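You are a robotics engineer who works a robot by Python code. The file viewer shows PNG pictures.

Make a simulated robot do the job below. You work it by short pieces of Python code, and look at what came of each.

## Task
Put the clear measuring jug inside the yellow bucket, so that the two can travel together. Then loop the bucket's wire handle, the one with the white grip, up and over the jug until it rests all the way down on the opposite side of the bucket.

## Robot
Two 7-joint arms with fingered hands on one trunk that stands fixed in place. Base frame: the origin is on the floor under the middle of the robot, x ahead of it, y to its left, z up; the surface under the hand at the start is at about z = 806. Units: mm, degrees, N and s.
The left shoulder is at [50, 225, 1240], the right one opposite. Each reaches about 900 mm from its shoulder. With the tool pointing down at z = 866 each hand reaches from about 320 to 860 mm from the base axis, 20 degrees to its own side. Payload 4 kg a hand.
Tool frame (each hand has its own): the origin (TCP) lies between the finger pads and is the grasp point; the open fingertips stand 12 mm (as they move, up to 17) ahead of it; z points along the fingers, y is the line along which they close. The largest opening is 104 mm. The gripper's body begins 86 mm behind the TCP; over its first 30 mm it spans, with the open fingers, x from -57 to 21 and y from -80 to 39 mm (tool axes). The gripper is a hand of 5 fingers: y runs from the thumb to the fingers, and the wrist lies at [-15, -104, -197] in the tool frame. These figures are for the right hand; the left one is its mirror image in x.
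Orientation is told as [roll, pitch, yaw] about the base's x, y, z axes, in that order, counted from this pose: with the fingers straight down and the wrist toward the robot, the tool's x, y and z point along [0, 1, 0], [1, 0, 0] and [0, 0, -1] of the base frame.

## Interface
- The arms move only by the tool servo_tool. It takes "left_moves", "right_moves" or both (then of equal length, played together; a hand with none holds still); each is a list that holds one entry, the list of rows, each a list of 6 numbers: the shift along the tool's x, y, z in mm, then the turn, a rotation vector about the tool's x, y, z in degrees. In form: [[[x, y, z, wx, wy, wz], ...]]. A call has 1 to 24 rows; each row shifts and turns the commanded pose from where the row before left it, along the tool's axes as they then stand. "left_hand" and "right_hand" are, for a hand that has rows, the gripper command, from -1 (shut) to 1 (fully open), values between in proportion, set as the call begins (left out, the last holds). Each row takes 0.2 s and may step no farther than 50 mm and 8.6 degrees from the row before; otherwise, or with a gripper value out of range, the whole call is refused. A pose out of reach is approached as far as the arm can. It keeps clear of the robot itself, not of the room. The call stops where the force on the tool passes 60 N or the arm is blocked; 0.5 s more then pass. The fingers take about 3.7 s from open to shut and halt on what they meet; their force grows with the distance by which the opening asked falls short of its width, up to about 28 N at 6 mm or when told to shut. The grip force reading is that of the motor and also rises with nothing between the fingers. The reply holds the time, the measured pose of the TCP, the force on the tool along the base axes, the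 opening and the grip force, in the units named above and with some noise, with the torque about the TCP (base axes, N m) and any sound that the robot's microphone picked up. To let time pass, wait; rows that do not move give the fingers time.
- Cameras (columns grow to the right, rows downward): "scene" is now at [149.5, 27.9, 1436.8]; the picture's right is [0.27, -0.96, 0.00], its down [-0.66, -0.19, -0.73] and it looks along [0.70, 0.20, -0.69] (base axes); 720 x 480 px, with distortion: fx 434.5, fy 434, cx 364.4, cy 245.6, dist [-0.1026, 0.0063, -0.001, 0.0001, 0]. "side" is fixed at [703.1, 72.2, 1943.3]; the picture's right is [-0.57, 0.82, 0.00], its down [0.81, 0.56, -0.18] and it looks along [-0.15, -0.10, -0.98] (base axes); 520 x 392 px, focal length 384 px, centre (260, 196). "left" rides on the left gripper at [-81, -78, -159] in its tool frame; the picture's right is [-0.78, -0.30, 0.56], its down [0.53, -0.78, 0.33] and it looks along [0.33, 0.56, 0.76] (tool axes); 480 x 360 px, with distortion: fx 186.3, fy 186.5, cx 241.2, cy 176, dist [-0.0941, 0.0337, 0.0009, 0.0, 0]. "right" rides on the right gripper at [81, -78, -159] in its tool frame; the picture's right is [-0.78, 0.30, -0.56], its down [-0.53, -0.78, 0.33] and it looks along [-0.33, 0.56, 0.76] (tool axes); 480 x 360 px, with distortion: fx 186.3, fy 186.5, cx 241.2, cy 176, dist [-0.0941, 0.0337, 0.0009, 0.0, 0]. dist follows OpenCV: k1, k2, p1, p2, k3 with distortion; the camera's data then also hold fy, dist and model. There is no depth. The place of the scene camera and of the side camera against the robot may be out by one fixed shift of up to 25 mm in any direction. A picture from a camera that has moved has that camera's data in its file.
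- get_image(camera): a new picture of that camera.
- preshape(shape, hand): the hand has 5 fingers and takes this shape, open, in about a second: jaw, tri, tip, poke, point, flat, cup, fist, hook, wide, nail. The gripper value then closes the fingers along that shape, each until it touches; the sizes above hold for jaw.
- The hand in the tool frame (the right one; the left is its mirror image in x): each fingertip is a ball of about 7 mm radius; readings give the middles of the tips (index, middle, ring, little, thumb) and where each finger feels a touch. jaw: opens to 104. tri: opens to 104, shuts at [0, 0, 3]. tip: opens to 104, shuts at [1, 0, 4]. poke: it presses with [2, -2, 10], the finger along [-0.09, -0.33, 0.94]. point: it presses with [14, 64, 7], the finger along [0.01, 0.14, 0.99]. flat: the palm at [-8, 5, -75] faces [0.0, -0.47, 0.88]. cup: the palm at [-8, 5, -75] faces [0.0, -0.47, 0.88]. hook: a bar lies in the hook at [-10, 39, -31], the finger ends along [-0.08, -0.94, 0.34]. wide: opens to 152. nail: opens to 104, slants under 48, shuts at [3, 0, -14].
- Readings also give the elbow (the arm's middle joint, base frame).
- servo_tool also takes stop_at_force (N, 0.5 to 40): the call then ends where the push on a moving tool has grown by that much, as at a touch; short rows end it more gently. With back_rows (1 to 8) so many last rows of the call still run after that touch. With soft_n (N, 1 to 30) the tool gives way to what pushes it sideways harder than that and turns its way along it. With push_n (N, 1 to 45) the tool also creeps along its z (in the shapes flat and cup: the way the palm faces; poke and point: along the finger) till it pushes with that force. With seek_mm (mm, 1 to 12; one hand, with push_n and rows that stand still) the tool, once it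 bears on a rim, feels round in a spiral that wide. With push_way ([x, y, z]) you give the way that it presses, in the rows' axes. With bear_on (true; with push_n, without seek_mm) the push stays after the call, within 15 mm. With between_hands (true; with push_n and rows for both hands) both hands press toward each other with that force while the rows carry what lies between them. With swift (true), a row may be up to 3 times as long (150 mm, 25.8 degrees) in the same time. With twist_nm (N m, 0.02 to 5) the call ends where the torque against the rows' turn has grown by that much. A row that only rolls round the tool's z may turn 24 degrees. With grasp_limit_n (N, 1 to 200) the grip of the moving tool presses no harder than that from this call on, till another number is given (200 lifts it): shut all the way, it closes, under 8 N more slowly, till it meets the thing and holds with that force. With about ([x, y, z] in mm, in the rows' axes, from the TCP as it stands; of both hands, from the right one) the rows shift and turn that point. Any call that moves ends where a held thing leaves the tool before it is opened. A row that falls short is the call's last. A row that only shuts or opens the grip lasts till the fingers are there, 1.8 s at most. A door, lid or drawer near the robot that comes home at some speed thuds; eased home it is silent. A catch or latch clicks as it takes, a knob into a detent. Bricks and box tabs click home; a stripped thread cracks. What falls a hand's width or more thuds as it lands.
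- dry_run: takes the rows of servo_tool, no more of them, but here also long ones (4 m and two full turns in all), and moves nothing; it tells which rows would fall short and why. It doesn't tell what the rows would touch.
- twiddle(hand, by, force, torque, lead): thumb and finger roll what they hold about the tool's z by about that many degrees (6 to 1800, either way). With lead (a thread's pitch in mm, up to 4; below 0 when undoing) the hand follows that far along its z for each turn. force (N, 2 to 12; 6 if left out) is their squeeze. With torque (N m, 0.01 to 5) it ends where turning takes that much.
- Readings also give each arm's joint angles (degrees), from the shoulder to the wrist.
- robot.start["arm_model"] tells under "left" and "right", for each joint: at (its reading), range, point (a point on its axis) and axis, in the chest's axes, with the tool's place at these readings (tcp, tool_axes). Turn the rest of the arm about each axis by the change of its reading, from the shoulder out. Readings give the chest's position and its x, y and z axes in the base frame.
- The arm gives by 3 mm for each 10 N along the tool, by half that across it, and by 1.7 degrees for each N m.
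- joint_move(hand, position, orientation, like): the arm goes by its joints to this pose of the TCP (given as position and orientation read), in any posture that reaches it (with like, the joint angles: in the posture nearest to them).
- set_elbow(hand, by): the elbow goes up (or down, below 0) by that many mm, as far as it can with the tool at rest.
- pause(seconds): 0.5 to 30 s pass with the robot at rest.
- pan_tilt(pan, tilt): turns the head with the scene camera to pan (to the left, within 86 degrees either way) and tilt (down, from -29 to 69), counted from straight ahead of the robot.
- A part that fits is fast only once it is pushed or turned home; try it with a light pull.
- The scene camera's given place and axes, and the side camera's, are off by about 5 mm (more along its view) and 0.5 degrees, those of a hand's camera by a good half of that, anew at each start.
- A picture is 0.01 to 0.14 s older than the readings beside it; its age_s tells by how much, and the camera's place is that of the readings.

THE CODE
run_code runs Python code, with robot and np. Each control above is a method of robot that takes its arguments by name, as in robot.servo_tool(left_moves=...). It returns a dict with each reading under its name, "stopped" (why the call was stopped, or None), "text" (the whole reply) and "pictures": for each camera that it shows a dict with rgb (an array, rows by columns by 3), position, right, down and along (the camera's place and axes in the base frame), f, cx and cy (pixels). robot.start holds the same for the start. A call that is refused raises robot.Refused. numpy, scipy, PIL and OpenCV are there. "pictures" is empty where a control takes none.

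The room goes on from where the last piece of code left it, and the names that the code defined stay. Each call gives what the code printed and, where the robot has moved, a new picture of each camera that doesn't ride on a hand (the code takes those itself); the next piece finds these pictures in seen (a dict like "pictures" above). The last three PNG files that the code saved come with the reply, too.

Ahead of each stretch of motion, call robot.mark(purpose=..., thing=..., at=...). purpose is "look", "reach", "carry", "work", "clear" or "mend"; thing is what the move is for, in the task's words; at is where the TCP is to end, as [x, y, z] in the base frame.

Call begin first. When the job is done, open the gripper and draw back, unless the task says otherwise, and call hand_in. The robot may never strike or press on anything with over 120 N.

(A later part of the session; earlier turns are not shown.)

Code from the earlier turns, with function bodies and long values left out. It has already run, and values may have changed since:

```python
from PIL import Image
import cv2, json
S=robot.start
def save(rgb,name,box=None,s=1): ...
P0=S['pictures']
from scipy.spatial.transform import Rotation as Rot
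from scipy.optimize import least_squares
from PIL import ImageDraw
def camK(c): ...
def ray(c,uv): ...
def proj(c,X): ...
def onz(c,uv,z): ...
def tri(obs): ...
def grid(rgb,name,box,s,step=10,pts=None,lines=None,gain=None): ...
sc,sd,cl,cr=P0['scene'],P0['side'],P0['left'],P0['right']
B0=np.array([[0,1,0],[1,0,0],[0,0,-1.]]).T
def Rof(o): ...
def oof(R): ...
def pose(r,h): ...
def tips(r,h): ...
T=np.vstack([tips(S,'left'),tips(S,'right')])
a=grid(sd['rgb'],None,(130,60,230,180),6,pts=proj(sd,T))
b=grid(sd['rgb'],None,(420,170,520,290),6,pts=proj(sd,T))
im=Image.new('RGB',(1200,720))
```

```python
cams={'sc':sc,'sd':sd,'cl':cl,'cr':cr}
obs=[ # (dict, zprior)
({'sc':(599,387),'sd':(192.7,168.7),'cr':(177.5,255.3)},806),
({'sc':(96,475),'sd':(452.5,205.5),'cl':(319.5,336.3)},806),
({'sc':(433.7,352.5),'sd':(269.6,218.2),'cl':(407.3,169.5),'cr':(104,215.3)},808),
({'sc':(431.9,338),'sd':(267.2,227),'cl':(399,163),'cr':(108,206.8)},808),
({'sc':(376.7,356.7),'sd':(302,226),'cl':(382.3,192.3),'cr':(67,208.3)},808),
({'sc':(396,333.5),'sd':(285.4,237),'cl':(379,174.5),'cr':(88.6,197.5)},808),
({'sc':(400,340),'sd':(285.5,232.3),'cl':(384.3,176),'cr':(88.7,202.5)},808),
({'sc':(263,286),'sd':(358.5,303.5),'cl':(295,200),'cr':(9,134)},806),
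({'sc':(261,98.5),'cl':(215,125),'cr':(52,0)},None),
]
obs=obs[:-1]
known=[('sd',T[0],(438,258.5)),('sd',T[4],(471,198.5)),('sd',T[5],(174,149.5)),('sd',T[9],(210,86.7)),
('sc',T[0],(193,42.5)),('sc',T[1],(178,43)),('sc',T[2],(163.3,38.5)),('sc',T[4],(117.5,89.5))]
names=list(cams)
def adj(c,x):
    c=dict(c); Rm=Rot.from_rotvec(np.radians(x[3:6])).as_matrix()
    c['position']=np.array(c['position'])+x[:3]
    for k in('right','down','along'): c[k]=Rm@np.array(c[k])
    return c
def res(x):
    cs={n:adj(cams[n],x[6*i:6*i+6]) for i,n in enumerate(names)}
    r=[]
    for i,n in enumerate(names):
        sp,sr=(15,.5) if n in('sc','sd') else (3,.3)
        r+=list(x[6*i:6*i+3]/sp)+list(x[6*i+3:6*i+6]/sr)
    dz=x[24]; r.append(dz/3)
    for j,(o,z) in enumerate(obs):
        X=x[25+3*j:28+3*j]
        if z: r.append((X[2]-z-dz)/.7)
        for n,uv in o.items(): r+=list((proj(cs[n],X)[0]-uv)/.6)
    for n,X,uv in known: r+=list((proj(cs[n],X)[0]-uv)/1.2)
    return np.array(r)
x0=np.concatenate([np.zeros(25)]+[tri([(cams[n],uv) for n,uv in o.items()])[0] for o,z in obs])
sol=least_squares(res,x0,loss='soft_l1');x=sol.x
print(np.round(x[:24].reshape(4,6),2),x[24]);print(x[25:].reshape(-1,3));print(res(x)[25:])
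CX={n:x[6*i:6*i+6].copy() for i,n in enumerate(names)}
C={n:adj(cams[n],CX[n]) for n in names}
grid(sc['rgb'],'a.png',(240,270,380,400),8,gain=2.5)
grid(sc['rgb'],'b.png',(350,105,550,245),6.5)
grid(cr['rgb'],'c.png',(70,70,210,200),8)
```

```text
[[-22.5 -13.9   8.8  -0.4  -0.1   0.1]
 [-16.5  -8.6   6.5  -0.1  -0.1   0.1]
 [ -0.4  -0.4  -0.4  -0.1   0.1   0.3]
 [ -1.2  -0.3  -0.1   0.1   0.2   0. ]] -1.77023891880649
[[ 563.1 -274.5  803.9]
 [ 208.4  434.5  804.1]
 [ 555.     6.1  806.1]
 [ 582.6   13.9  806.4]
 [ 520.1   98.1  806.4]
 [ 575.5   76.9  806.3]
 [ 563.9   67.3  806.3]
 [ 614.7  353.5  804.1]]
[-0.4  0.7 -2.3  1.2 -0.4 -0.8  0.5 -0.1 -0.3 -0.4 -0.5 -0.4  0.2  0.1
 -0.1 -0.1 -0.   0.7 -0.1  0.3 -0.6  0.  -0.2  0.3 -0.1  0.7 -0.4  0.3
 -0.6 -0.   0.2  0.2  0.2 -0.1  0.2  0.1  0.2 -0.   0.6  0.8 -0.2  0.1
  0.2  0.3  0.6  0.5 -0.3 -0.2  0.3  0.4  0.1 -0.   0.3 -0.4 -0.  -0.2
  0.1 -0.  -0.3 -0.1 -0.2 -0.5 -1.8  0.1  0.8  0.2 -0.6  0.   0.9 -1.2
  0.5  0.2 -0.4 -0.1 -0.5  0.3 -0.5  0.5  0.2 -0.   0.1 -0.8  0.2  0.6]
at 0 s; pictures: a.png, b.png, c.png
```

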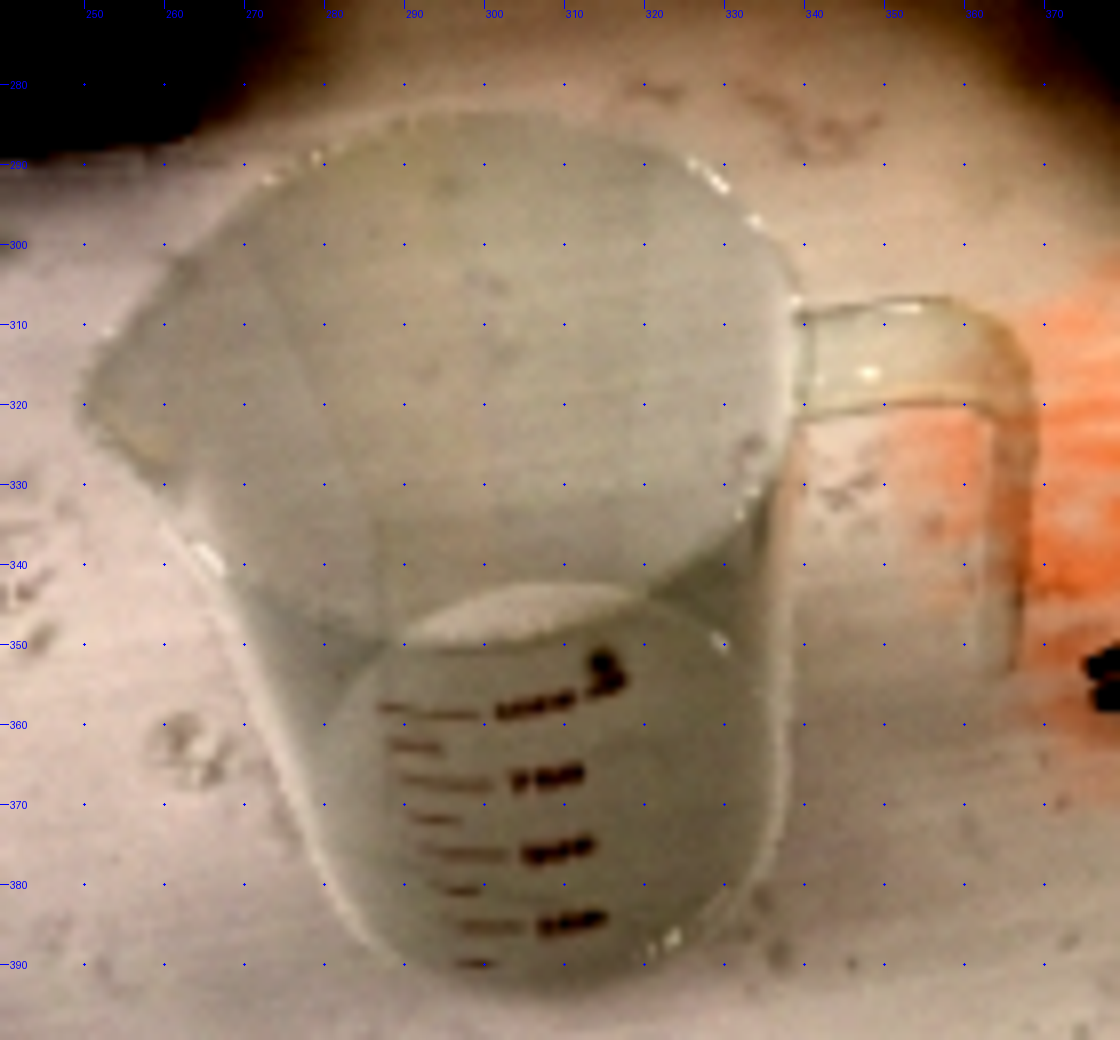

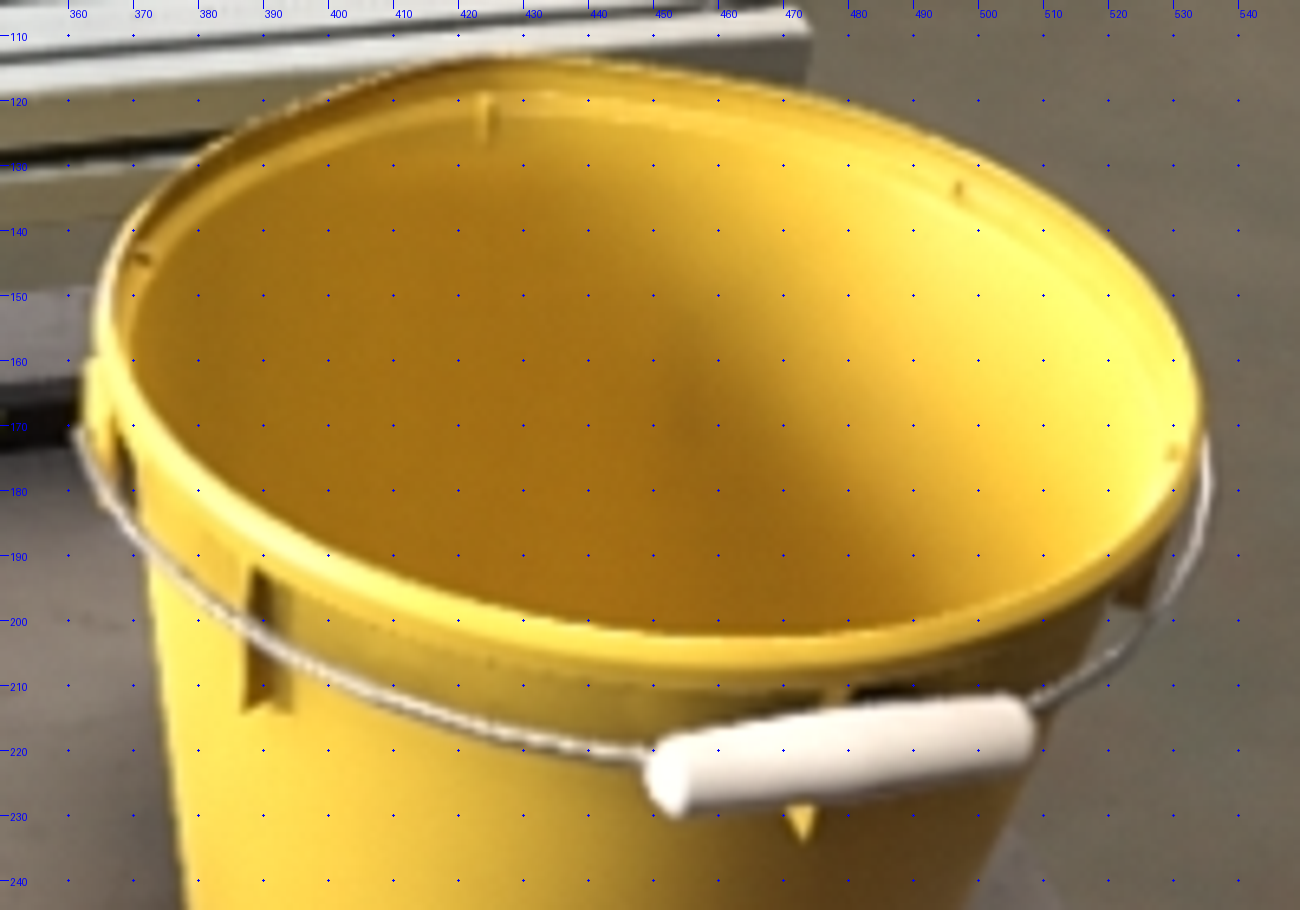

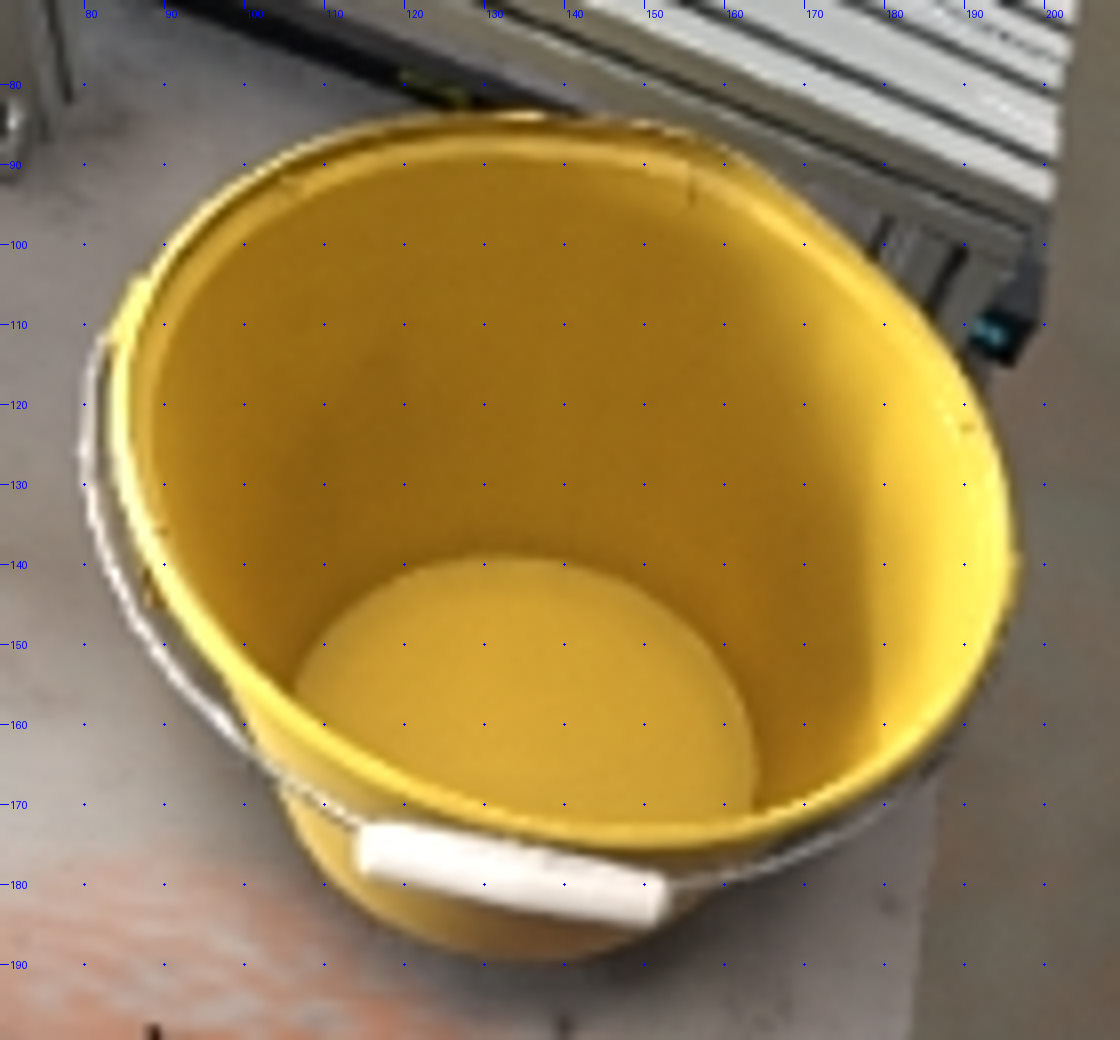

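```python
def fitcircle(ob,x0,zfix=None):
    def r(x):
        z=zfix if zfix else x[2]
        return [np.linalg.norm(onz(C[n] if isinstance(n,str) else n,uv,z)[:2]-x[:2])-x[3] for n,L in ob for uv in L]
    s=least_squares(r,x0); return s.x,np.round(s.fun,1)
jr=[('sc',[(300,283.2),(290,284.7),(315,285),(326,289.5),(334,297),(339,307),(338,323),(332,334),(320,344),(310,349),(297,351),(285,349.5)]),
('sd',[(345,206),(352,205.2),(360,207.5),(338,210),(332,217),(329.5,230),(335,242),(343,248),(353,250.3),(360,249)]),
('cr',[(0,164),(10,167.5),(17,172.5),(22.5,179),(23.7,186),(19,196),(10,204.5),(0,210)]),
('cl',[(352,190.8),(340,194),(331,202),(327.6,213),(365,194),(377,204),(381.3,215),(379,226),(360,239.5)])]
print('jug rim',fitcircle(jr,[440,190,950,60]))
jb=[('sc',[(300,393),(309,394.2),(320,392)]),('sd',[(324.3,230),(327,240),(335,247.5),(345,250)]),('cr',[(38.5,200),(35,210),(25,218),(10,221.7),(33,190)])]
print('jug base',fitcircle(jb,[440,190,806,50],808))
br=[('sc',[(364,153),(367,141),(480,121.8),(500,128.5),(520,140.5),(531,155),(534.2,167)]),
('cr',[(83.3,120),(89,100),(100,90),(196,135),(193,120),(194,152),(186,163),(160,175),(140,175.5),(120,170.5),(100,156),(88,140)]),
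('sd',[(172.5,285),(298.5,290),(235,227.5)])]
print('bucket rim',fitcircle(br,[700,50,1080,140]))
bb=[('sd',[(240,249),(205.3,285),(274.7,285),(240,321.5)]),('cr',[(132,138.7),(150,143.5),(160,153),(164.3,165),(115,143.5),(106.5,154)])]
print('bucket floor',fitcircle(bb,[700,50,810,100]),fitcircle(bb,[700,50,810,100],810))
print('grip L',tri([(C['sc'],(452,224)),(C['sd'],(263,229.5)),(C['cr'],(115,175.5)),(C['cl'],(399,108.5))]))
print('grip R',tri([(C['sc'],(505.5,217)),(C['sd'],(227,225)),(C['cr'],(151.7,182)),(C['cl'],(427.5,77))]))
print('spout',tri([(C['sc'],(249,320)),(C['sd'],(379,231)),(C['cl'],(332.5,235))]))
print('handle root',tri([(C['sc'],(340,315)),(C['sd'],(330,222.5)),(C['cr'],(21,194.5))]))
print('handle top',tri([(C['sc'],(357,313)),(C['sd'],(319,221.7)),(C['cr'],(31,196))]))
print('handle end',tri([(C['sc'],(364,348)),(C['sd'],(313,222)),(C['cr'],(52,202))]))
grid(sd['rgb'],'a.png',(160,210,320,370),7)
grid(cl['rgb'],'b.png',(285,15,440,165),7)
```

```text
jug rim (array([468.7, 203.7, 948.2,  59.4]), array([ 1.6,  1.4,  0.9,  1. ,  0. , -0.5, -1.1, -0.5, -0. ,  1.2,  0.9,
        0. ,  0.1, -0.3, -1.9, -0.8, -0.1,  0.9,  0.5, -0.2, -0.6, -1.3,
       -0.1, -0. , -0.7,  0.3,  0.6,  0.2,  1. ,  1.4, -0.3, -1. , -0.7,
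       -0.5, -1.4, -1. , -0. , -0.3,  1.3]))
jug base (array([ 468.5,  202.4, 1744.5,   50.8]), array([-2.4, -1. ,  0.2, -1.1, -2.2, -0.9,  3.3, -0.5,  1.6,  3.3,  0.5,
       -0.7]))
bucket rim (array([ 764.4,   45.2, 1066. ,  141.7]), array([-1.2, -0.3, -1.6,  1.3,  2.1, -1.3, -2.6, -2.4,  0.2,  1.3, -1.3,
        2.5,  1.6,  1.1,  0.5,  1.4,  2.7, -0.8, -1.7, -2.8,  2.6, -1.3]))
bucket floor (array([764.2,  45.2, 812.3, 101.5]), array([ 0.6, -0.9, -1.5,  0.7,  0.2, -0.6, -1. ,  1.4,  1.1, -0. ])) (array([764.8,  45.4, 810. , 101.9]), array([ 0.8, -1.2, -1.7,  0.1,  0.5, -0.3, -0.8,  1.3,  1.3, -0. ]))
grip L (array([ 614.3,   18.4, 1044.3]), [array([-0.2, -0.1]), array([-0.5, -0.2]), array([-0.2, -0.4]), array([0.2, 0.3])])
grip R (array([ 653.,  -57., 1043.]), [array([0.3, 0.6]), array([ 0. , -0.5]), array([-0.1, -0. ]), array([-1.1, -0.3])])
spout (array([438.1, 266.6, 951.7]), [array([ 0.1, -0.1]), array([0.5, 0.6]), array([0.9, 0. ])])
handle root (array([490.7, 149.3, 941.9]), [array([-0.1, -0.5]), array([-0.1,  0.3]), array([-0.3,  0.6])])
handle top (array([500.8, 128.1, 943.6]), [array([-1.1, -1.3]), array([ 2.2, -0.4]), array([4.5, 0.6])])
handle end (array([504.1, 117.9, 857.1]), [array([-1.1, -3. ]), array([-0.1,  1.7]), array([-0.5,  3.4])])
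at 0 s; pictures: a.png, b.png
```

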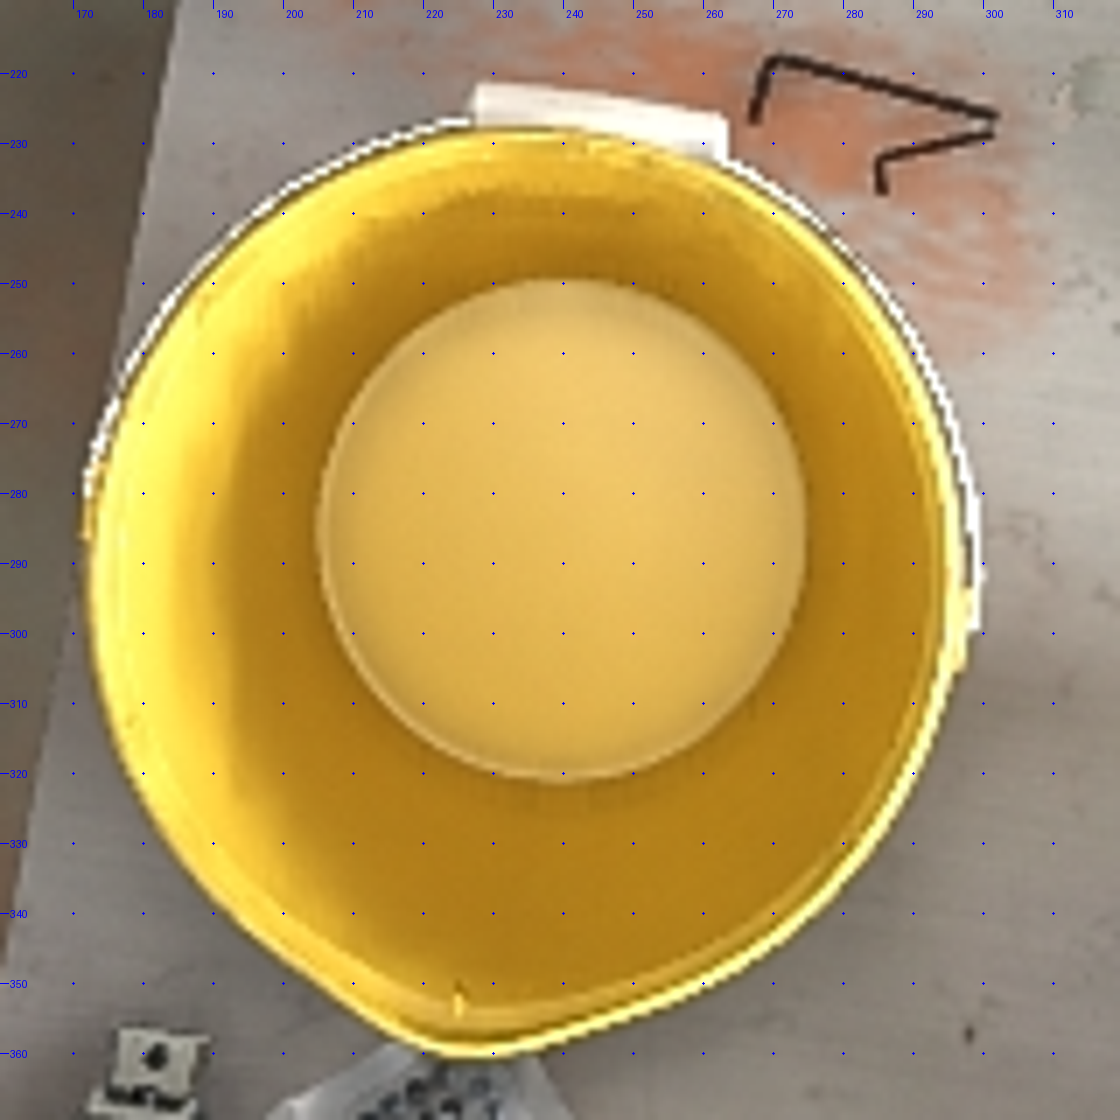

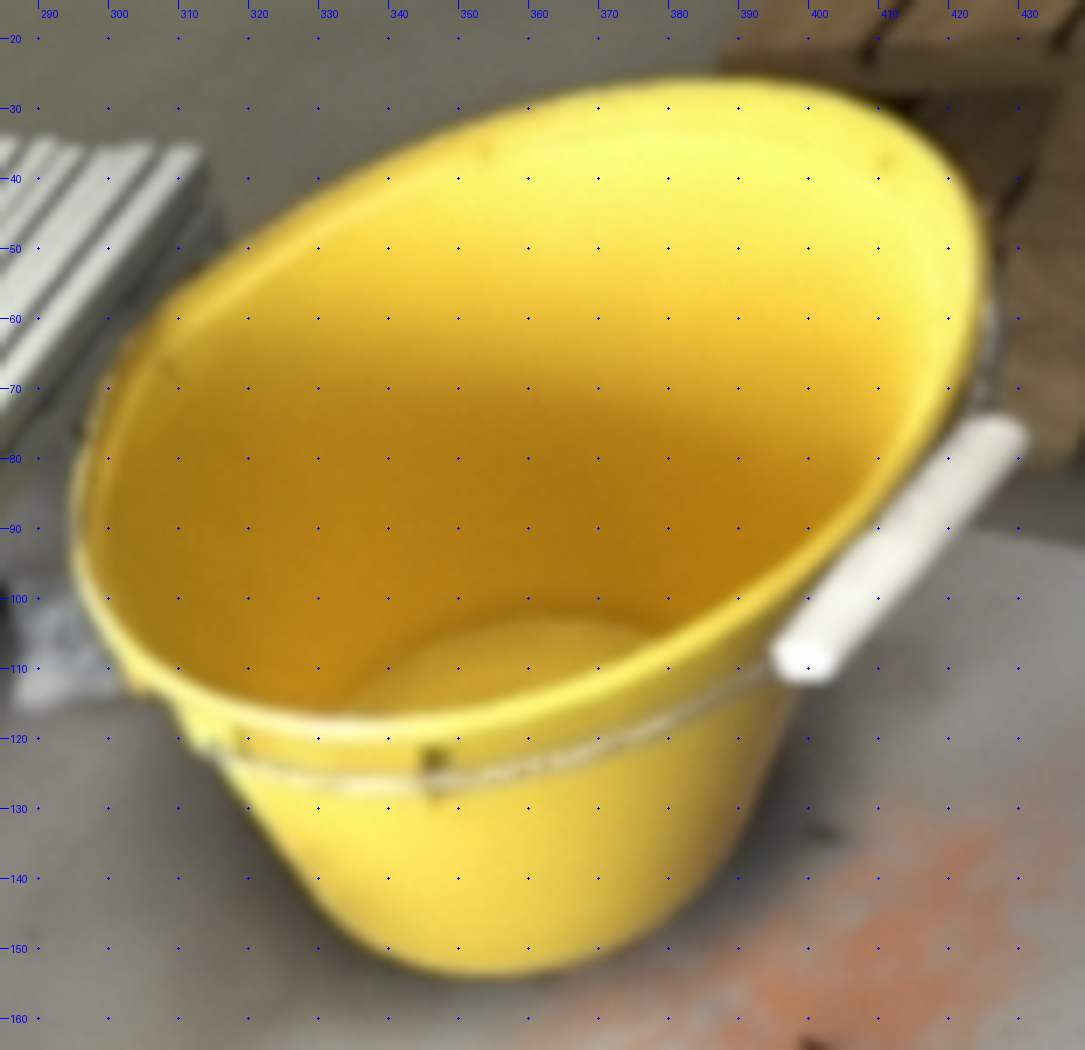

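```python
print('hinge L',tri([(C['sc'],(361.5,171)),(C['sd'],(299,299.5)),(C['cr'],(82.5,111)),(C['cl'],(312,120))]))
print('spout b',tri([(C['sc'],(425,113.5)),(C['sd'],(226,360.5)),(C['cr'],(158,87))]), onz(C['sd'],(226,360.5),1066))
print('rim near',onz(C['sd'],(245,228.5),1064))
print('brick top',tri([(C['sc'],(244,201)),(C['sd'],(380.5,311.5)),(C['cl'],(273,182))]),tri([(C['sc'],(173.5,208)),(C['sd'],(429,319)),(C['cl'],(246,213))]))
print('shelf',tri([(C['sc'],(262,124)),(C['cr'],(36,20)),(C['cl'],(236,141))]),tri([(C['sc'],(474,109)),(C['cr'],(201,95)),(C['cl'],(313,36))]))
grid(cl['rgb'],'a.png',(160,125,290,290),7,pts=proj(C['cl'],T[:5]))
grid(cr['rgb'],'b.png',(195,125,325,290),7,pts=proj(C['cr'],T[5:]))
```

```text
hinge L (array([ 699. ,  177.4, 1050.9]), [array([-0.3, -0.6]), array([-0.3,  0.1]), array([ 0.3, -1.3]), array([1.3, 1. ])])
spout b (array([ 896.3,  111.9, 1067.9]), [array([-2. , -0.4]), array([-2.4, -0.9]), array([-0.6, -0.1])]) [ 895.4  117.3 1066. ]
rim near [ 637.6  -14.7 1064. ]
brick top (array([ 612.7,  350.6, 1016.2]), [array([ 0.1, -0.4]), array([-1.3, -0.6]), array([-0.9,  0.7])]) (array([ 562.9,  453.9, 1017.3]), [array([-0.9, -0.3]), array([-0.6,  0. ]), array([0.2, 0.1])])
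shelf (array([ 834.8,  423.4, 1024.1]), [array([0.5, 2.8]), array([-2.6,  1. ]), array([-1.8, -2.6])]) (array([1056.5,   18.9, 1015.9]), [array([0.5, 0.3]), array([-0.1, -0.3]), array([-0., -0.])])
at 0 s; pictures: a.png, b.png
```

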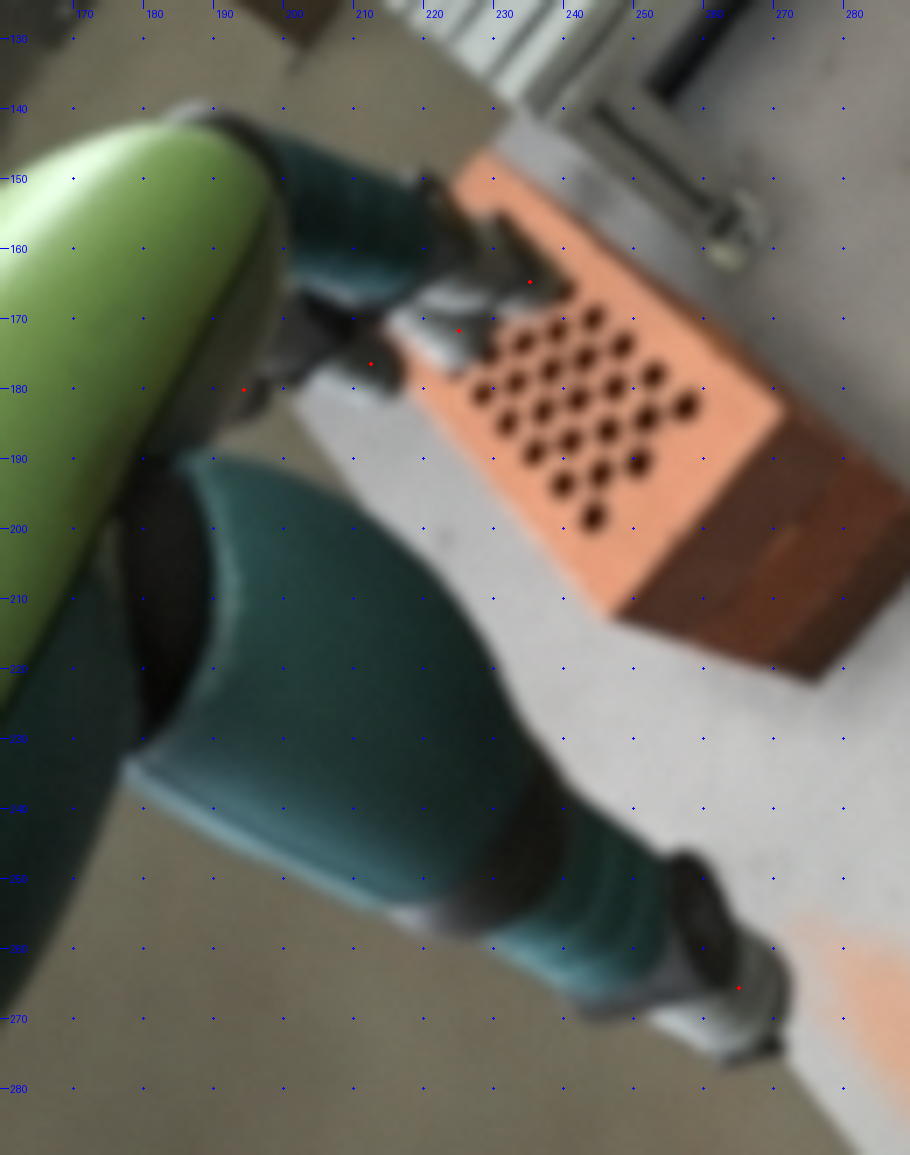

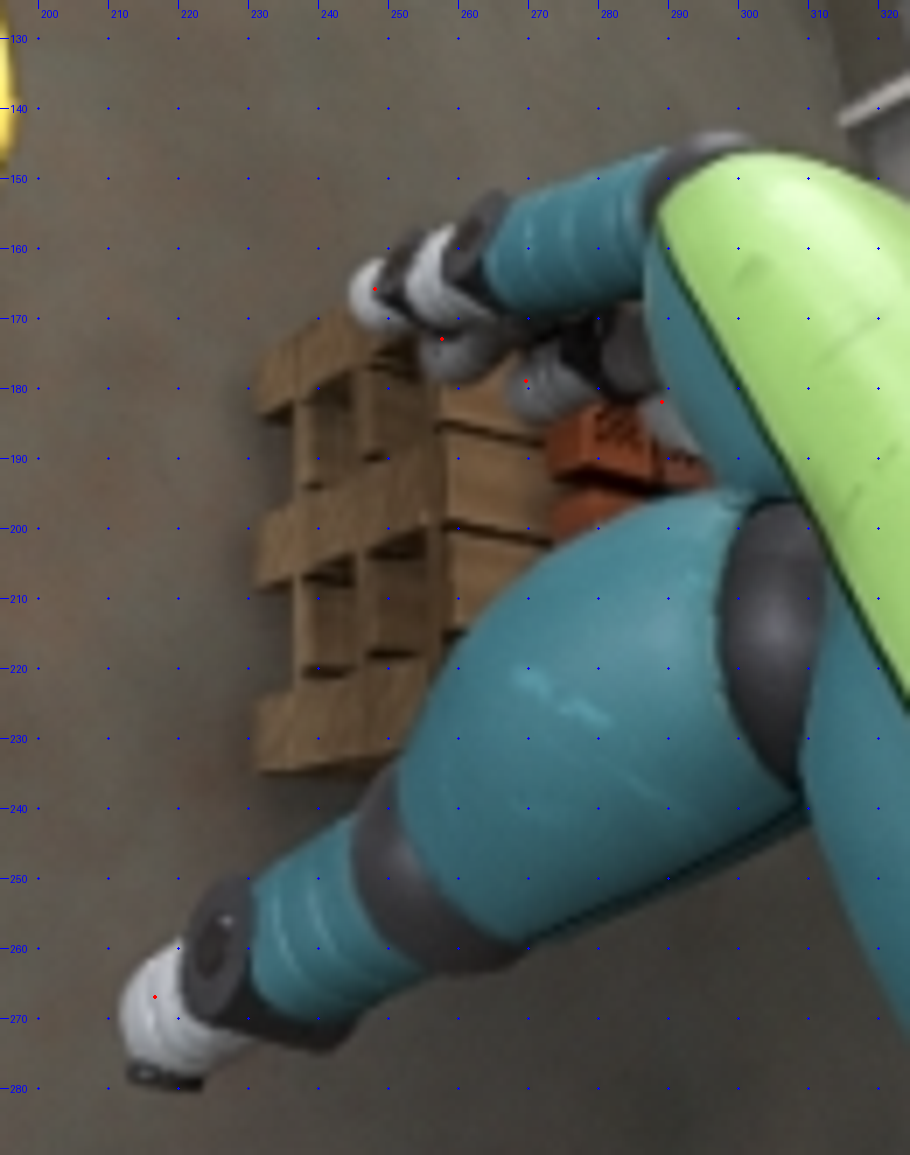

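```python
pL,RL=pose(S,'left')
tl=lambda X:RL.T@(X-pL)
for n,a,b in [('th tip',(117.5,89.5),(263,266.5)),('th ip',(115.5,60.5),(252,258)),('th mcp',(113,12),(227,243)),('ix tip',(193,42.5),(235,164)),('ix dip',(188,30.5),(229,162)),('ix pip',(179,6),(218,158)),('mid tip',(178,43),(224,172)),('mid dip',(173,24),(214,168))]:
    X,e=tri([(C['sc'],a),(C['cl'],b)]);print(n,tl(X),e)
AM=S['arm_model']; CH=np.array(S['chest position'])
def fk(h,q):
    m=AM[h]; R=np.eye(3); t=np.zeros(3); pts=[]
    for i in range(7):
        a=np.array(m['axis'][i]);a=a/np.linalg.norm(a);p=np.array(m['point'][i])
        pts.append(R@p+t+CH)
        Ri=Rot.from_rotvec(a*np.radians(q[i]-m['at'][i])).as_matrix()
        t=t+R@(p-Ri@p);R=R@Ri
    return R@np.array(m['tcp'])+t+CH,R@np.array(m['tool_axes']).T,np.array(pts)
q=np.array(AM['left']['at']);print(fk('left',q))
for e in (2,10,20,30,45,60):
    q2=q.copy();q2[3]=e;P=fk('left',q2)[2];print(e,np.linalg.norm(P[5]-P[1]))
print(tl(fk('left',q)[2][5]),tl(fk('left',q)[2][6]))
```

```text
th tip [  1.4 -58.3   1.8] [array([-1. , -0.1]), array([ 0.5, -0.7])]
th ip [ -1.9 -52.4 -19.9] [array([0., 0.]), array([-0., -0.])]
th mcp [ -6.1 -43.4 -54.4] [array([-0.1, -0. ]), array([ 0.1, -0.1])]
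ix tip [-5.9 58.7  3.1] [array([0.1, 0. ]), array([-0., -0.])]
ix dip [-5.4 55.5 -9.7] [array([ 0.1, -0. ]), array([-0. ,  0.1])]
ix pip [ -7.7  45.8 -35.2] [array([0.1, 0. ]), array([-0.1,  0.1])]
mid tip [12.6 60.   4.6] [array([-0.3,  0.1]), array([ 0.1, -0.2])]
mid dip [ 12.3  57.8 -14.8] [array([-0.9,  0.2]), array([ 0.4, -0.7])]
(array([ 447.5,  298.4, 1309.4]), array([[-0.1,  1. ,  0. ],
       [ 1. ,  0.1, -0. ],
       [-0. ,  0. , -1. ]]), array([[  50. ,  154.9, 1240.8],
       [  50. ,  224.9, 1240.8],
       [  57.4,  312.4, 1298.4],
       [  91.4,  509.6, 1441.2],
       [ 177.2,  452.2, 1471.3],
       [ 342. ,  304.1, 1506.6],
       [ 375. ,  307.1, 1462.7]]))
2 680.6479323552744
10 680.9518704195553
20 676.6719162785419
30 667.246646325197
45 643.6292329854025
60 609.0111263899253
[  15.1 -104.8 -198.3] [  15.1  -71.6 -154.4]
at 0 s; pictures: none, as the robot has not moved
```

```python
from scipy.spatial.transform import Slerp
from scipy.interpolate import CubicSpline, PchipInterpolator
def RH(head,pitch=0,roll=0): return Rof([roll,-pitch,head])
def rows_from(p,R,poses):
    rows=[]
    for q,Q in poses:
        q=np.array(q,float)
        rows.append([float(v) for v in np.r_[R.T@(q-p),Rot.from_matrix(R.T@Q).as_rotvec(degrees=True)]]);p,R=q,Q
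    return rows
JC=np.array([468.7,203.3,948.2]);BC=np.array([764.4,45.2,1050.])
HA=26.6;U=np.array([np.cos(np.radians(HA)),np.sin(np.radians(HA)),0]);V=np.array([-U[1],U[0],0]);Z=np.array([0,0,1.])
def G(th,r=146,v=0): return BC-U*r*np.cos(np.radians(th))+Z*r*np.sin(np.radians(th))+V*v
print(RH(0,45)[:,2],G(-2.5))
Rj=RH(12)
seq=[((469,199,990),Rj),((469,199,935),Rj),((490,190,1230),Rj),((757,55,1230),RH(5)),((757,55,940),RH(5)),((757,55,1110),RH(5)),
(G(0,190,10)+Z*40,RH(22,50)),(G(0,130,10),RH(22,55))]
for th in (30,60,90,120,150,165):
    R=RH(22,55-20*th/165); seq.append((G(th,146,10)+R[:,2]*22,R))
r=robot.dry_run(left_moves=[rows_from(pL,RL,seq)]);print(r['text'])
for k in (5,8,11):
    print(k,robot.dry_run(left_moves=[rows_from(pL,RL,seq[:k])]))
for p,R in seq: print(np.array(p),np.linalg.norm(p+R@[15,-104.8,-198.3]-[50,225,1240.8]))
```

```text
[ 0.7  0.  -0.7] [ 634.   -20.1 1043.6]
left hand would fall short: row 4, 5, 6, 7, 8, 9, 10, 11, 12, 13, 14 (row 4: joint 1, 2 at its end (1 is at the shoulder); short by 165.0 mm and 4.0 degrees; another posture of the arm reaches the last pose)
left fingertips at the last pose, as now bent (base frame): [[946.0, 135.0, 1101.0], [940.0, 151.0, 1101.0], [933.0, 167.0, 1105.0], [915.0, 176.0, 1118.0], [854.0, 105.0, 1035.0]]
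5 {'stopped': None, 'text': 'left hand would fall short: row 4, 5 (row 4: joint 1, 2 at its end (1 is at the shoulder); short by 165.0 mm and 4.0 degrees; another posture of the arm reaches the last pose)\nleft fingertips at the last pose, as now bent (base frame): [[815.0, 54.0, 938.0], [815.0, 71.0, 937.0], [814.0, 88.0, 941.0], [810.0, 103.0, 960.0], [698.0, 50.0, 938.0]]', 'left hand would fall short': 'row 4, 5 (row 4: joint 1, 2 at its end (1 is at the shoulder); short by 165.0 mm and 4.0 degrees; another posture of the arm reaches the last pose)', 'left fingertips at the last pose, as now bent (base frame)': [[815.0, 54.0, 938.0], [815.0, 71.0, 937.0], [814.0, 88.0, 941.0], [810.0, 103.0, 960.0], [698.0, 50.0, 938.0]], 'pictures': {}}
8 {'stopped': None, 'text': 'left hand would fall short: row 4, 5, 6, 7, 8 (row 4: joint 1, 2 at its end (1 is at the shoulder); short by 165.0 mm and 4.0 degrees; another posture of the arm reaches the last pose)\nleft fingertips at the last pose, as now bent (base frame): [[679.0, 4.0, 1096.0], [674.0, 20.0, 1097.0], [665.0, 35.0, 1100.0], [644.0, 42.0, 1108.0], [614.0, -16.0, 1001.0]]', 'left hand would fall short': 'row 4, 5, 6, 7, 8 (row 4: joint 1, 2 at its end (1 is at the shoulder); short by 165.0 mm and 4.0 degrees; another posture of the arm reaches the last pose)', 'left fingertips at the last pose, as now bent (base frame)': [[679.0, 4.0, 1096.0], [674.0, 20.0, 1097.0], [665.0, 35.0, 1100.0], [644.0, 42.0, 1108.0], [614.0, -16.0, 1001.0]], 'pictures': {}}
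11 {'stopped': None, 'text': 'left hand would fall short: row 4, 5, 6, 7, 8, 9, 10, 11 (row 4: joint 1, 2 at its end (1 is at the shoulder); short by 165.0 mm and 4.0 degrees; another posture of the arm reaches the last pose)\nleft fingertips at the last pose, as now bent (base frame): [[817.0, 71.0, 1219.0], [812.0, 87.0, 1219.0], [804.0, 102.0, 1222.0], [784.0, 110.0, 1234.0], [736.0, 45.0, 1138.0]]', 'left hand would fall short': 'row 4, 5, 6, 7, 8, 9, 10, 11 (row 4: joint 1, 2 at its end (1 is at the shoulder); short by 165.0 mm and 4.0 degrees; another posture of the arm reaches the last pose)', 'left fingertips at the last pose, as now bent (base frame)': [[817.0, 71.0, 1219.0], [812.0, 87.0, 1219.0], [804.0, 102.0, 1222.0], [784.0, 110.0, 1234.0], [736.0, 45.0, 1138.0]], 'pictures': {}}
[469 199 990] 319.45993585650814
[469 199 935] 332.94842035583275
[ 490  190 1230] 385.66093467474724
[ 757   55 1230] 650.8965771891706
[757  55 940] 631.6774130808998
[ 757   55 1110] 626.9500412286276
[ 590.   -30.9 1090. ] 474.8190442475852
[ 643.7   -4.1 1050. ] 511.24097694362536
[ 662.8    4.  1109.3] 504.23565026277447
[ 709.7   27.6 1161.6] 525.0456943962391
[ 774.1   59.9 1180.2] 569.8196560093108
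[ 838.4   92.2 1159.7] 621.6179061659552
[ 885.2  115.7 1105.4] 665.2691630643623
[ 897.7  122.  1069.8] 680.6444776624544
at 0 s; pictures: scene, side
```

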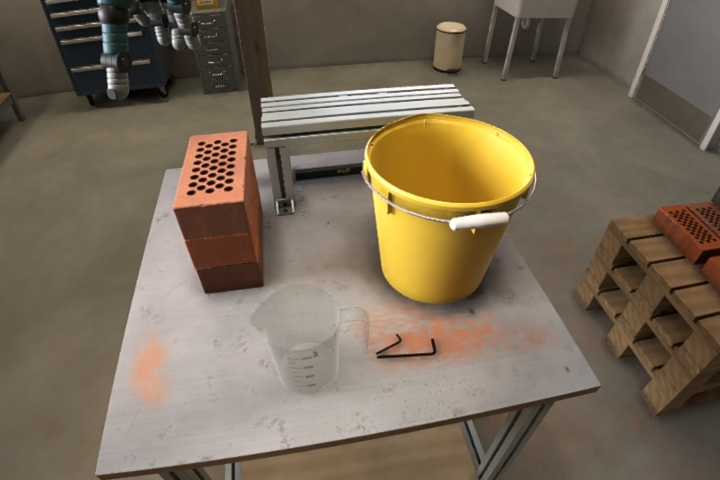

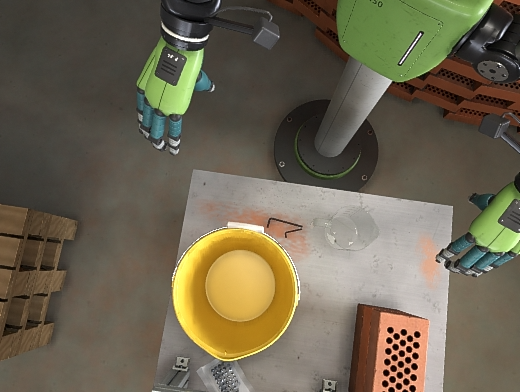

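```python
def ik(h,p,R,q0,w=0.02,elz=None):
    rg=np.array(AM[h]['range']);q0=np.array(q0,float)
    def r(q):
        a,A,P=fk(h,q)
        e=np.r_[a-p,3*Rot.from_matrix(A@R.T).as_rotvec(degrees=True),w*(q-q0)]
        if elz is not None: e=np.r_[e,0.05*(P[3][2]-elz)]
        return e
    s=least_squares(r,np.clip(q0,rg[:,0]+.1,rg[:,1]-.1),bounds=(rg[:,0],rg[:,1]))
    return s.x,np.linalg.norm(s.fun[:6]),fk(h,s.x)[2][3]
q0=np.array(AM['left']['at'])
for zt in (1010,1060):
  for ez in (1300,1240,1180,1120,1060):
    q,e,el=ik('left',np.array([469,199,zt]),Rj,[60,55,-20,120,90,-50,50],elz=ez,w=.002)
    print(zt,ez,q,round(e,2),el)
    print('   ',[tuple(np.round(fk('left',q0+(q-q0)*t)[0]).astype(int).tolist()) for t in np.linspace(0,1,9)])
q=np.array([60,55,-20,120,90,-50,50.])
for p,R in seq:
    q,e,el=ik('left',np.array(p),R,q);print(np.array(p),q,round(e,1),el)
pR,RR=pose(S,'right')
seqR=[((469,207,990),RH(35)),((469,207,935),RH(35)),((490,190,1230),RH(35)),((757,55,1230),RH(25)),((757,55,940),RH(25)),((757,55,1110),RH(25))]
print(robot.dry_run(right_moves=[rows_from(pR,RR,seqR)])['text'])
```

```text
1010 1300 [ 107.6   53.1 -116.8  131.3   51.3  -75.8   98.3] 0.0 [ 266.6  494.2 1299.9]
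    [(448, 298, 1309), (439, 381, 1272), (433, 420, 1215), (438, 414, 1151), (451, 372, 1098), (464, 309, 1060), (469, 248, 1036), (469, 207, 1019), (469, 199, 1010)]
1010 1240 [ 90.5  56.2 -97.4 131.3  48.4 -84.1  91.2] 0.0 [ 261.3  504.7 1239.9]
    [(448, 298, 1309), (439, 378, 1273), (431, 421, 1218), (431, 426, 1157), (441, 397, 1102), (453, 347, 1060), (463, 288, 1033), (468, 235, 1018), (469, 199, 1010)]
1010 1180 [ 72.2  55.7 -76.9 131.3  44.5 -91.9  83.8] 0.0 [ 254.7  502.9 1180. ]
    [(448, 298, 1309), (440, 375, 1272), (431, 420, 1219), (429, 431, 1160), (434, 412, 1104), (445, 370, 1060), (457, 314, 1031), (466, 254, 1015), (469, 199, 1010)]
1010 1120 [ 55.8  51.6 -58.1 131.3  39.4 -99.3  75.5] 0.0 [ 246.8  488.7 1120. ]
    [(448, 298, 1309), (441, 373, 1271), (432, 419, 1218), (428, 434, 1159), (432, 421, 1103), (441, 384, 1058), (453, 330, 1027), (464, 266, 1011), (469, 199, 1010)]
1010 1060 [  42.8   44.3  -42.4  131.3   32.6 -106.4   65.6] 0.0 [ 237.4  459.7 1060. ]
    [(448, 298, 1309), (441, 373, 1269), (433, 420, 1215), (429, 438, 1155), (431, 427, 1098), (439, 393, 1051), (451, 339, 1020), (463, 273, 1006), (469, 199, 1010)]
1060 1300 [ 107.5   55.3 -106.3  131.6   58.8  -81.6   91.9] 0.0 [ 256.7  501.9 1299.9]
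    [(448, 298, 1309), (435, 376, 1279), (427, 414, 1229), (430, 411, 1175), (443, 374, 1128), (457, 318, 1096), (465, 259, 1077), (467, 216, 1065), (469, 199, 1060)]
1060 1240 [ 89.4  56.4 -85.9 131.6  55.1 -90.6  86. ] 0.0 [ 260.2  505.5 1240. ]
    [(448, 298, 1309), (436, 373, 1278), (426, 414, 1231), (425, 420, 1178), (434, 395, 1130), (447, 348, 1094), (459, 292, 1073), (466, 239, 1063), (469, 199, 1060)]
1060 1180 [ 71.9  53.9 -66.2 131.6  50.5 -99.2  79.5] 0.0 [ 262.5  497.1 1180. ]
    [(448, 298, 1309), (436, 371, 1277), (426, 413, 1230), (423, 424, 1178), (429, 406, 1129), (441, 367, 1092), (454, 313, 1068), (464, 255, 1059), (469, 199, 1060)]
1060 1120 [  57.4   48.2  -49.3  131.6   44.3 -107.6   71.6] 0.0 [ 263.3  475.5 1120. ]
    [(448, 298, 1309), (437, 371, 1275), (426, 414, 1228), (422, 428, 1174), (426, 415, 1125), (437, 378, 1086), (451, 326, 1062), (463, 264, 1054), (469, 199, 1060)]
1060 1060 [  47.1   40.2  -36.4  131.6   36.5 -115.    62.2] 0.05 [ 262.6  441.6 1065.3]
    [(448, 298, 1309), (437, 373, 1274), (427, 419, 1224), (422, 435, 1169), (426, 423, 1118), (436, 388, 1078), (450, 335, 1055), (463, 270, 1049), (469, 199, 1060)]
[469 199 990] [ 50.   50.5 -55.4 130.8  35.2 -98.7  73.7] 0.0 [ 237.7  484.5 1098.3]
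[469 199 935] [ 44.4  50.9 -59.4 128.2  27.8 -92.   75.1] 0.0 [ 221.   485.7 1080.5]
[ 490  190 1230] [  90.    43.6  -54.5  117.9   66.9 -115.    71.2] 0.0 [ 314.6  454.7 1252.4]
[ 757   55 1230] [ 99.3   3.7 -66.9  41.1  54.1 -83.7  38.4] 0.0 [ 394.7  229.3 1305. ]
[757  55 940] [ 74.    8.7 -75.2  50.5  41.8 -64.   51.8] 0.0 [ 386.8  258.4 1149.3]
[ 757   55 1110] [ 87.5   8.9 -69.9  52.7  49.2 -78.   46.2] 0.0 [ 398.7  260.2 1232.4]
[ 590.   -30.9 1090. ] [  95.6   -0.3 -112.9   98.3   18.  -115.   117.7] 0.0 [ 399.   204.5 1267.5]
[ 643.7   -4.1 1050. ] [  92.     0.6 -120.3   89.4   11.  -107.8  121.2] 0.0 [ 400.3  211.4 1242.8]
[ 662.8    4.  1109.3] [  98.3    4.4 -114.9   91.2   16.4 -103.1  115.3] 0.0 [ 398.   233.6 1283. ]
[ 709.7   27.6 1161.6] [ 102.8    8.3 -110.9   85.8   21.2  -93.   107.9] 0.0 [ 391.9  257.  1311.4]
[ 774.1   59.9 1180.2] [ 102.9    9.5 -109.2   73.1   24.6  -79.9  100.8] 0.0 [ 391.   263.9 1312.4]
[ 838.4   92.2 1159.7] [  98.8    6.7 -108.7   54.8   27.3  -66.    94.4] 0.0 [ 396.7  247.1 1287.9]
[ 885.2  115.7 1105.4] [  91.1   -0.5 -107.8   31.1   30.2  -51.6   87.5] 0.0 [ 399.9  202.6 1241.7]
[ 897.7  122.  1069.8] [  85.1   -9.8 -105.5    8.7   33.3  -40.8   79.5] 0.2 [ 390.   146.4 1206.5]
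right hand would fall short: row 4 (row 4: the arm is stretched; short by 4.0 mm and 0.0 degrees; another posture of the arm reaches the last pose)
right fingertips at the last pose, as now bent (base frame): [[807.0, 85.0, 1107.0], [815.0, 70.0, 1106.0], [822.0, 54.0, 1110.0], [827.0, 40.0, 1129.0], [703.0, 30.0, 1108.0]]
at 0 s; pictures: scene, side
```

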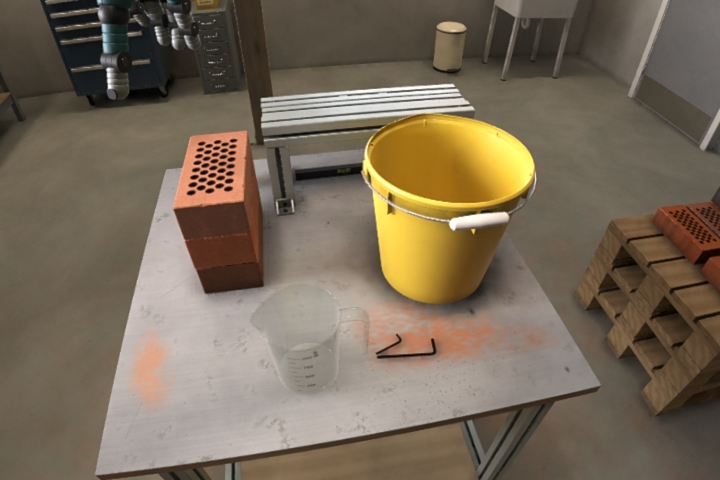

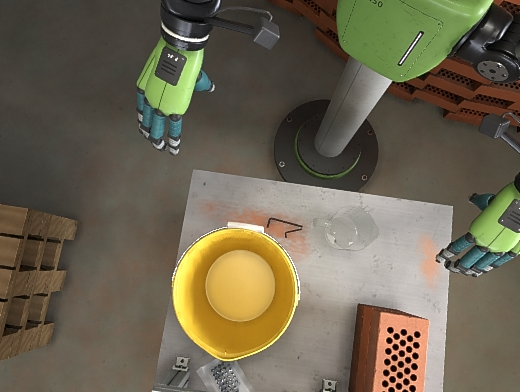

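```python
def show(r):
    print({k:v for k,v in r.items() if k not in('text','pictures') and not k.startswith('right') and not k.startswith('chest') and not k.startswith('head')})
def shot(n):
    full={'cl':'left','cr':'right','sc':'scene','sd':'side'}[n]
    r=robot.get_image(camera=full); return adj(r['pictures'][full],CX[n])
robot.mark(purpose='reach',thing='clear measuring jug',at=[469.5,199.4,935])
r=robot.preshape(shape='wide',hand='left');show(r)
r=robot.joint_move(hand='left',position=[469.5,199.4,1050],orientation=[0,0,12],like=[95,56,-95,131.6,55,-86,89]);show(r)
c=shot('cl');save(c['rgb'],'a.png',None,2.5)
```

```text
{'stopped': None, 'clock': 0.9, 'left_position': [447.7, 298.4, 1308.3], 'left_orientation': [0.0, 0.0, 5.1], 'left_ft_force': [-0.5, 0.3, 0.3], 'left_torque': [0.02, 0.02, -0.01], 'left_finger_gap': 150.2, 'left_grip_force': 0.0, 'left_shape': 'wide', 'left_fingertips': [[-5.5, 82.3, -13.2], [11.6, 81.5, -11.8], [27.5, 79.3, -13.4], [45.2, 75.8, -34.1], [0.5, -83.7, -15.4]], 'left_joint angles': [-7.3, 123.6, 39.0, 114.3, 105.7, -73.8, 48.9], 'left_elbow': [90.1, 510.6, 1439.4]}
{'stopped': None, 'clock': 5.0, 'left_position': [469.1, 198.5, 1050.1], 'left_orientation': [0.2, 0.1, 11.7], 'left_ft_force': [-0.2, -0.8, 0.3], 'left_torque': [-0.04, 0.0, 0.0], 'left_finger_gap': 151.3, 'left_grip_force': 0.1, 'left_shape': 'wide', 'left_fingertips': [[-5.7, 83.1, -14.0], [11.5, 82.8, -12.7], [27.9, 82.5, -16.5], [45.0, 75.9, -36.6], [0.4, -83.1, -15.2]], 'left_joint angles': [92.3, 56.5, -91.1, 131.5, 54.7, -88.1, 87.5], 'left_elbow': [260.2, 505.1, 1246.8]}
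at 5 s; pictures: scene, side, a.png
```

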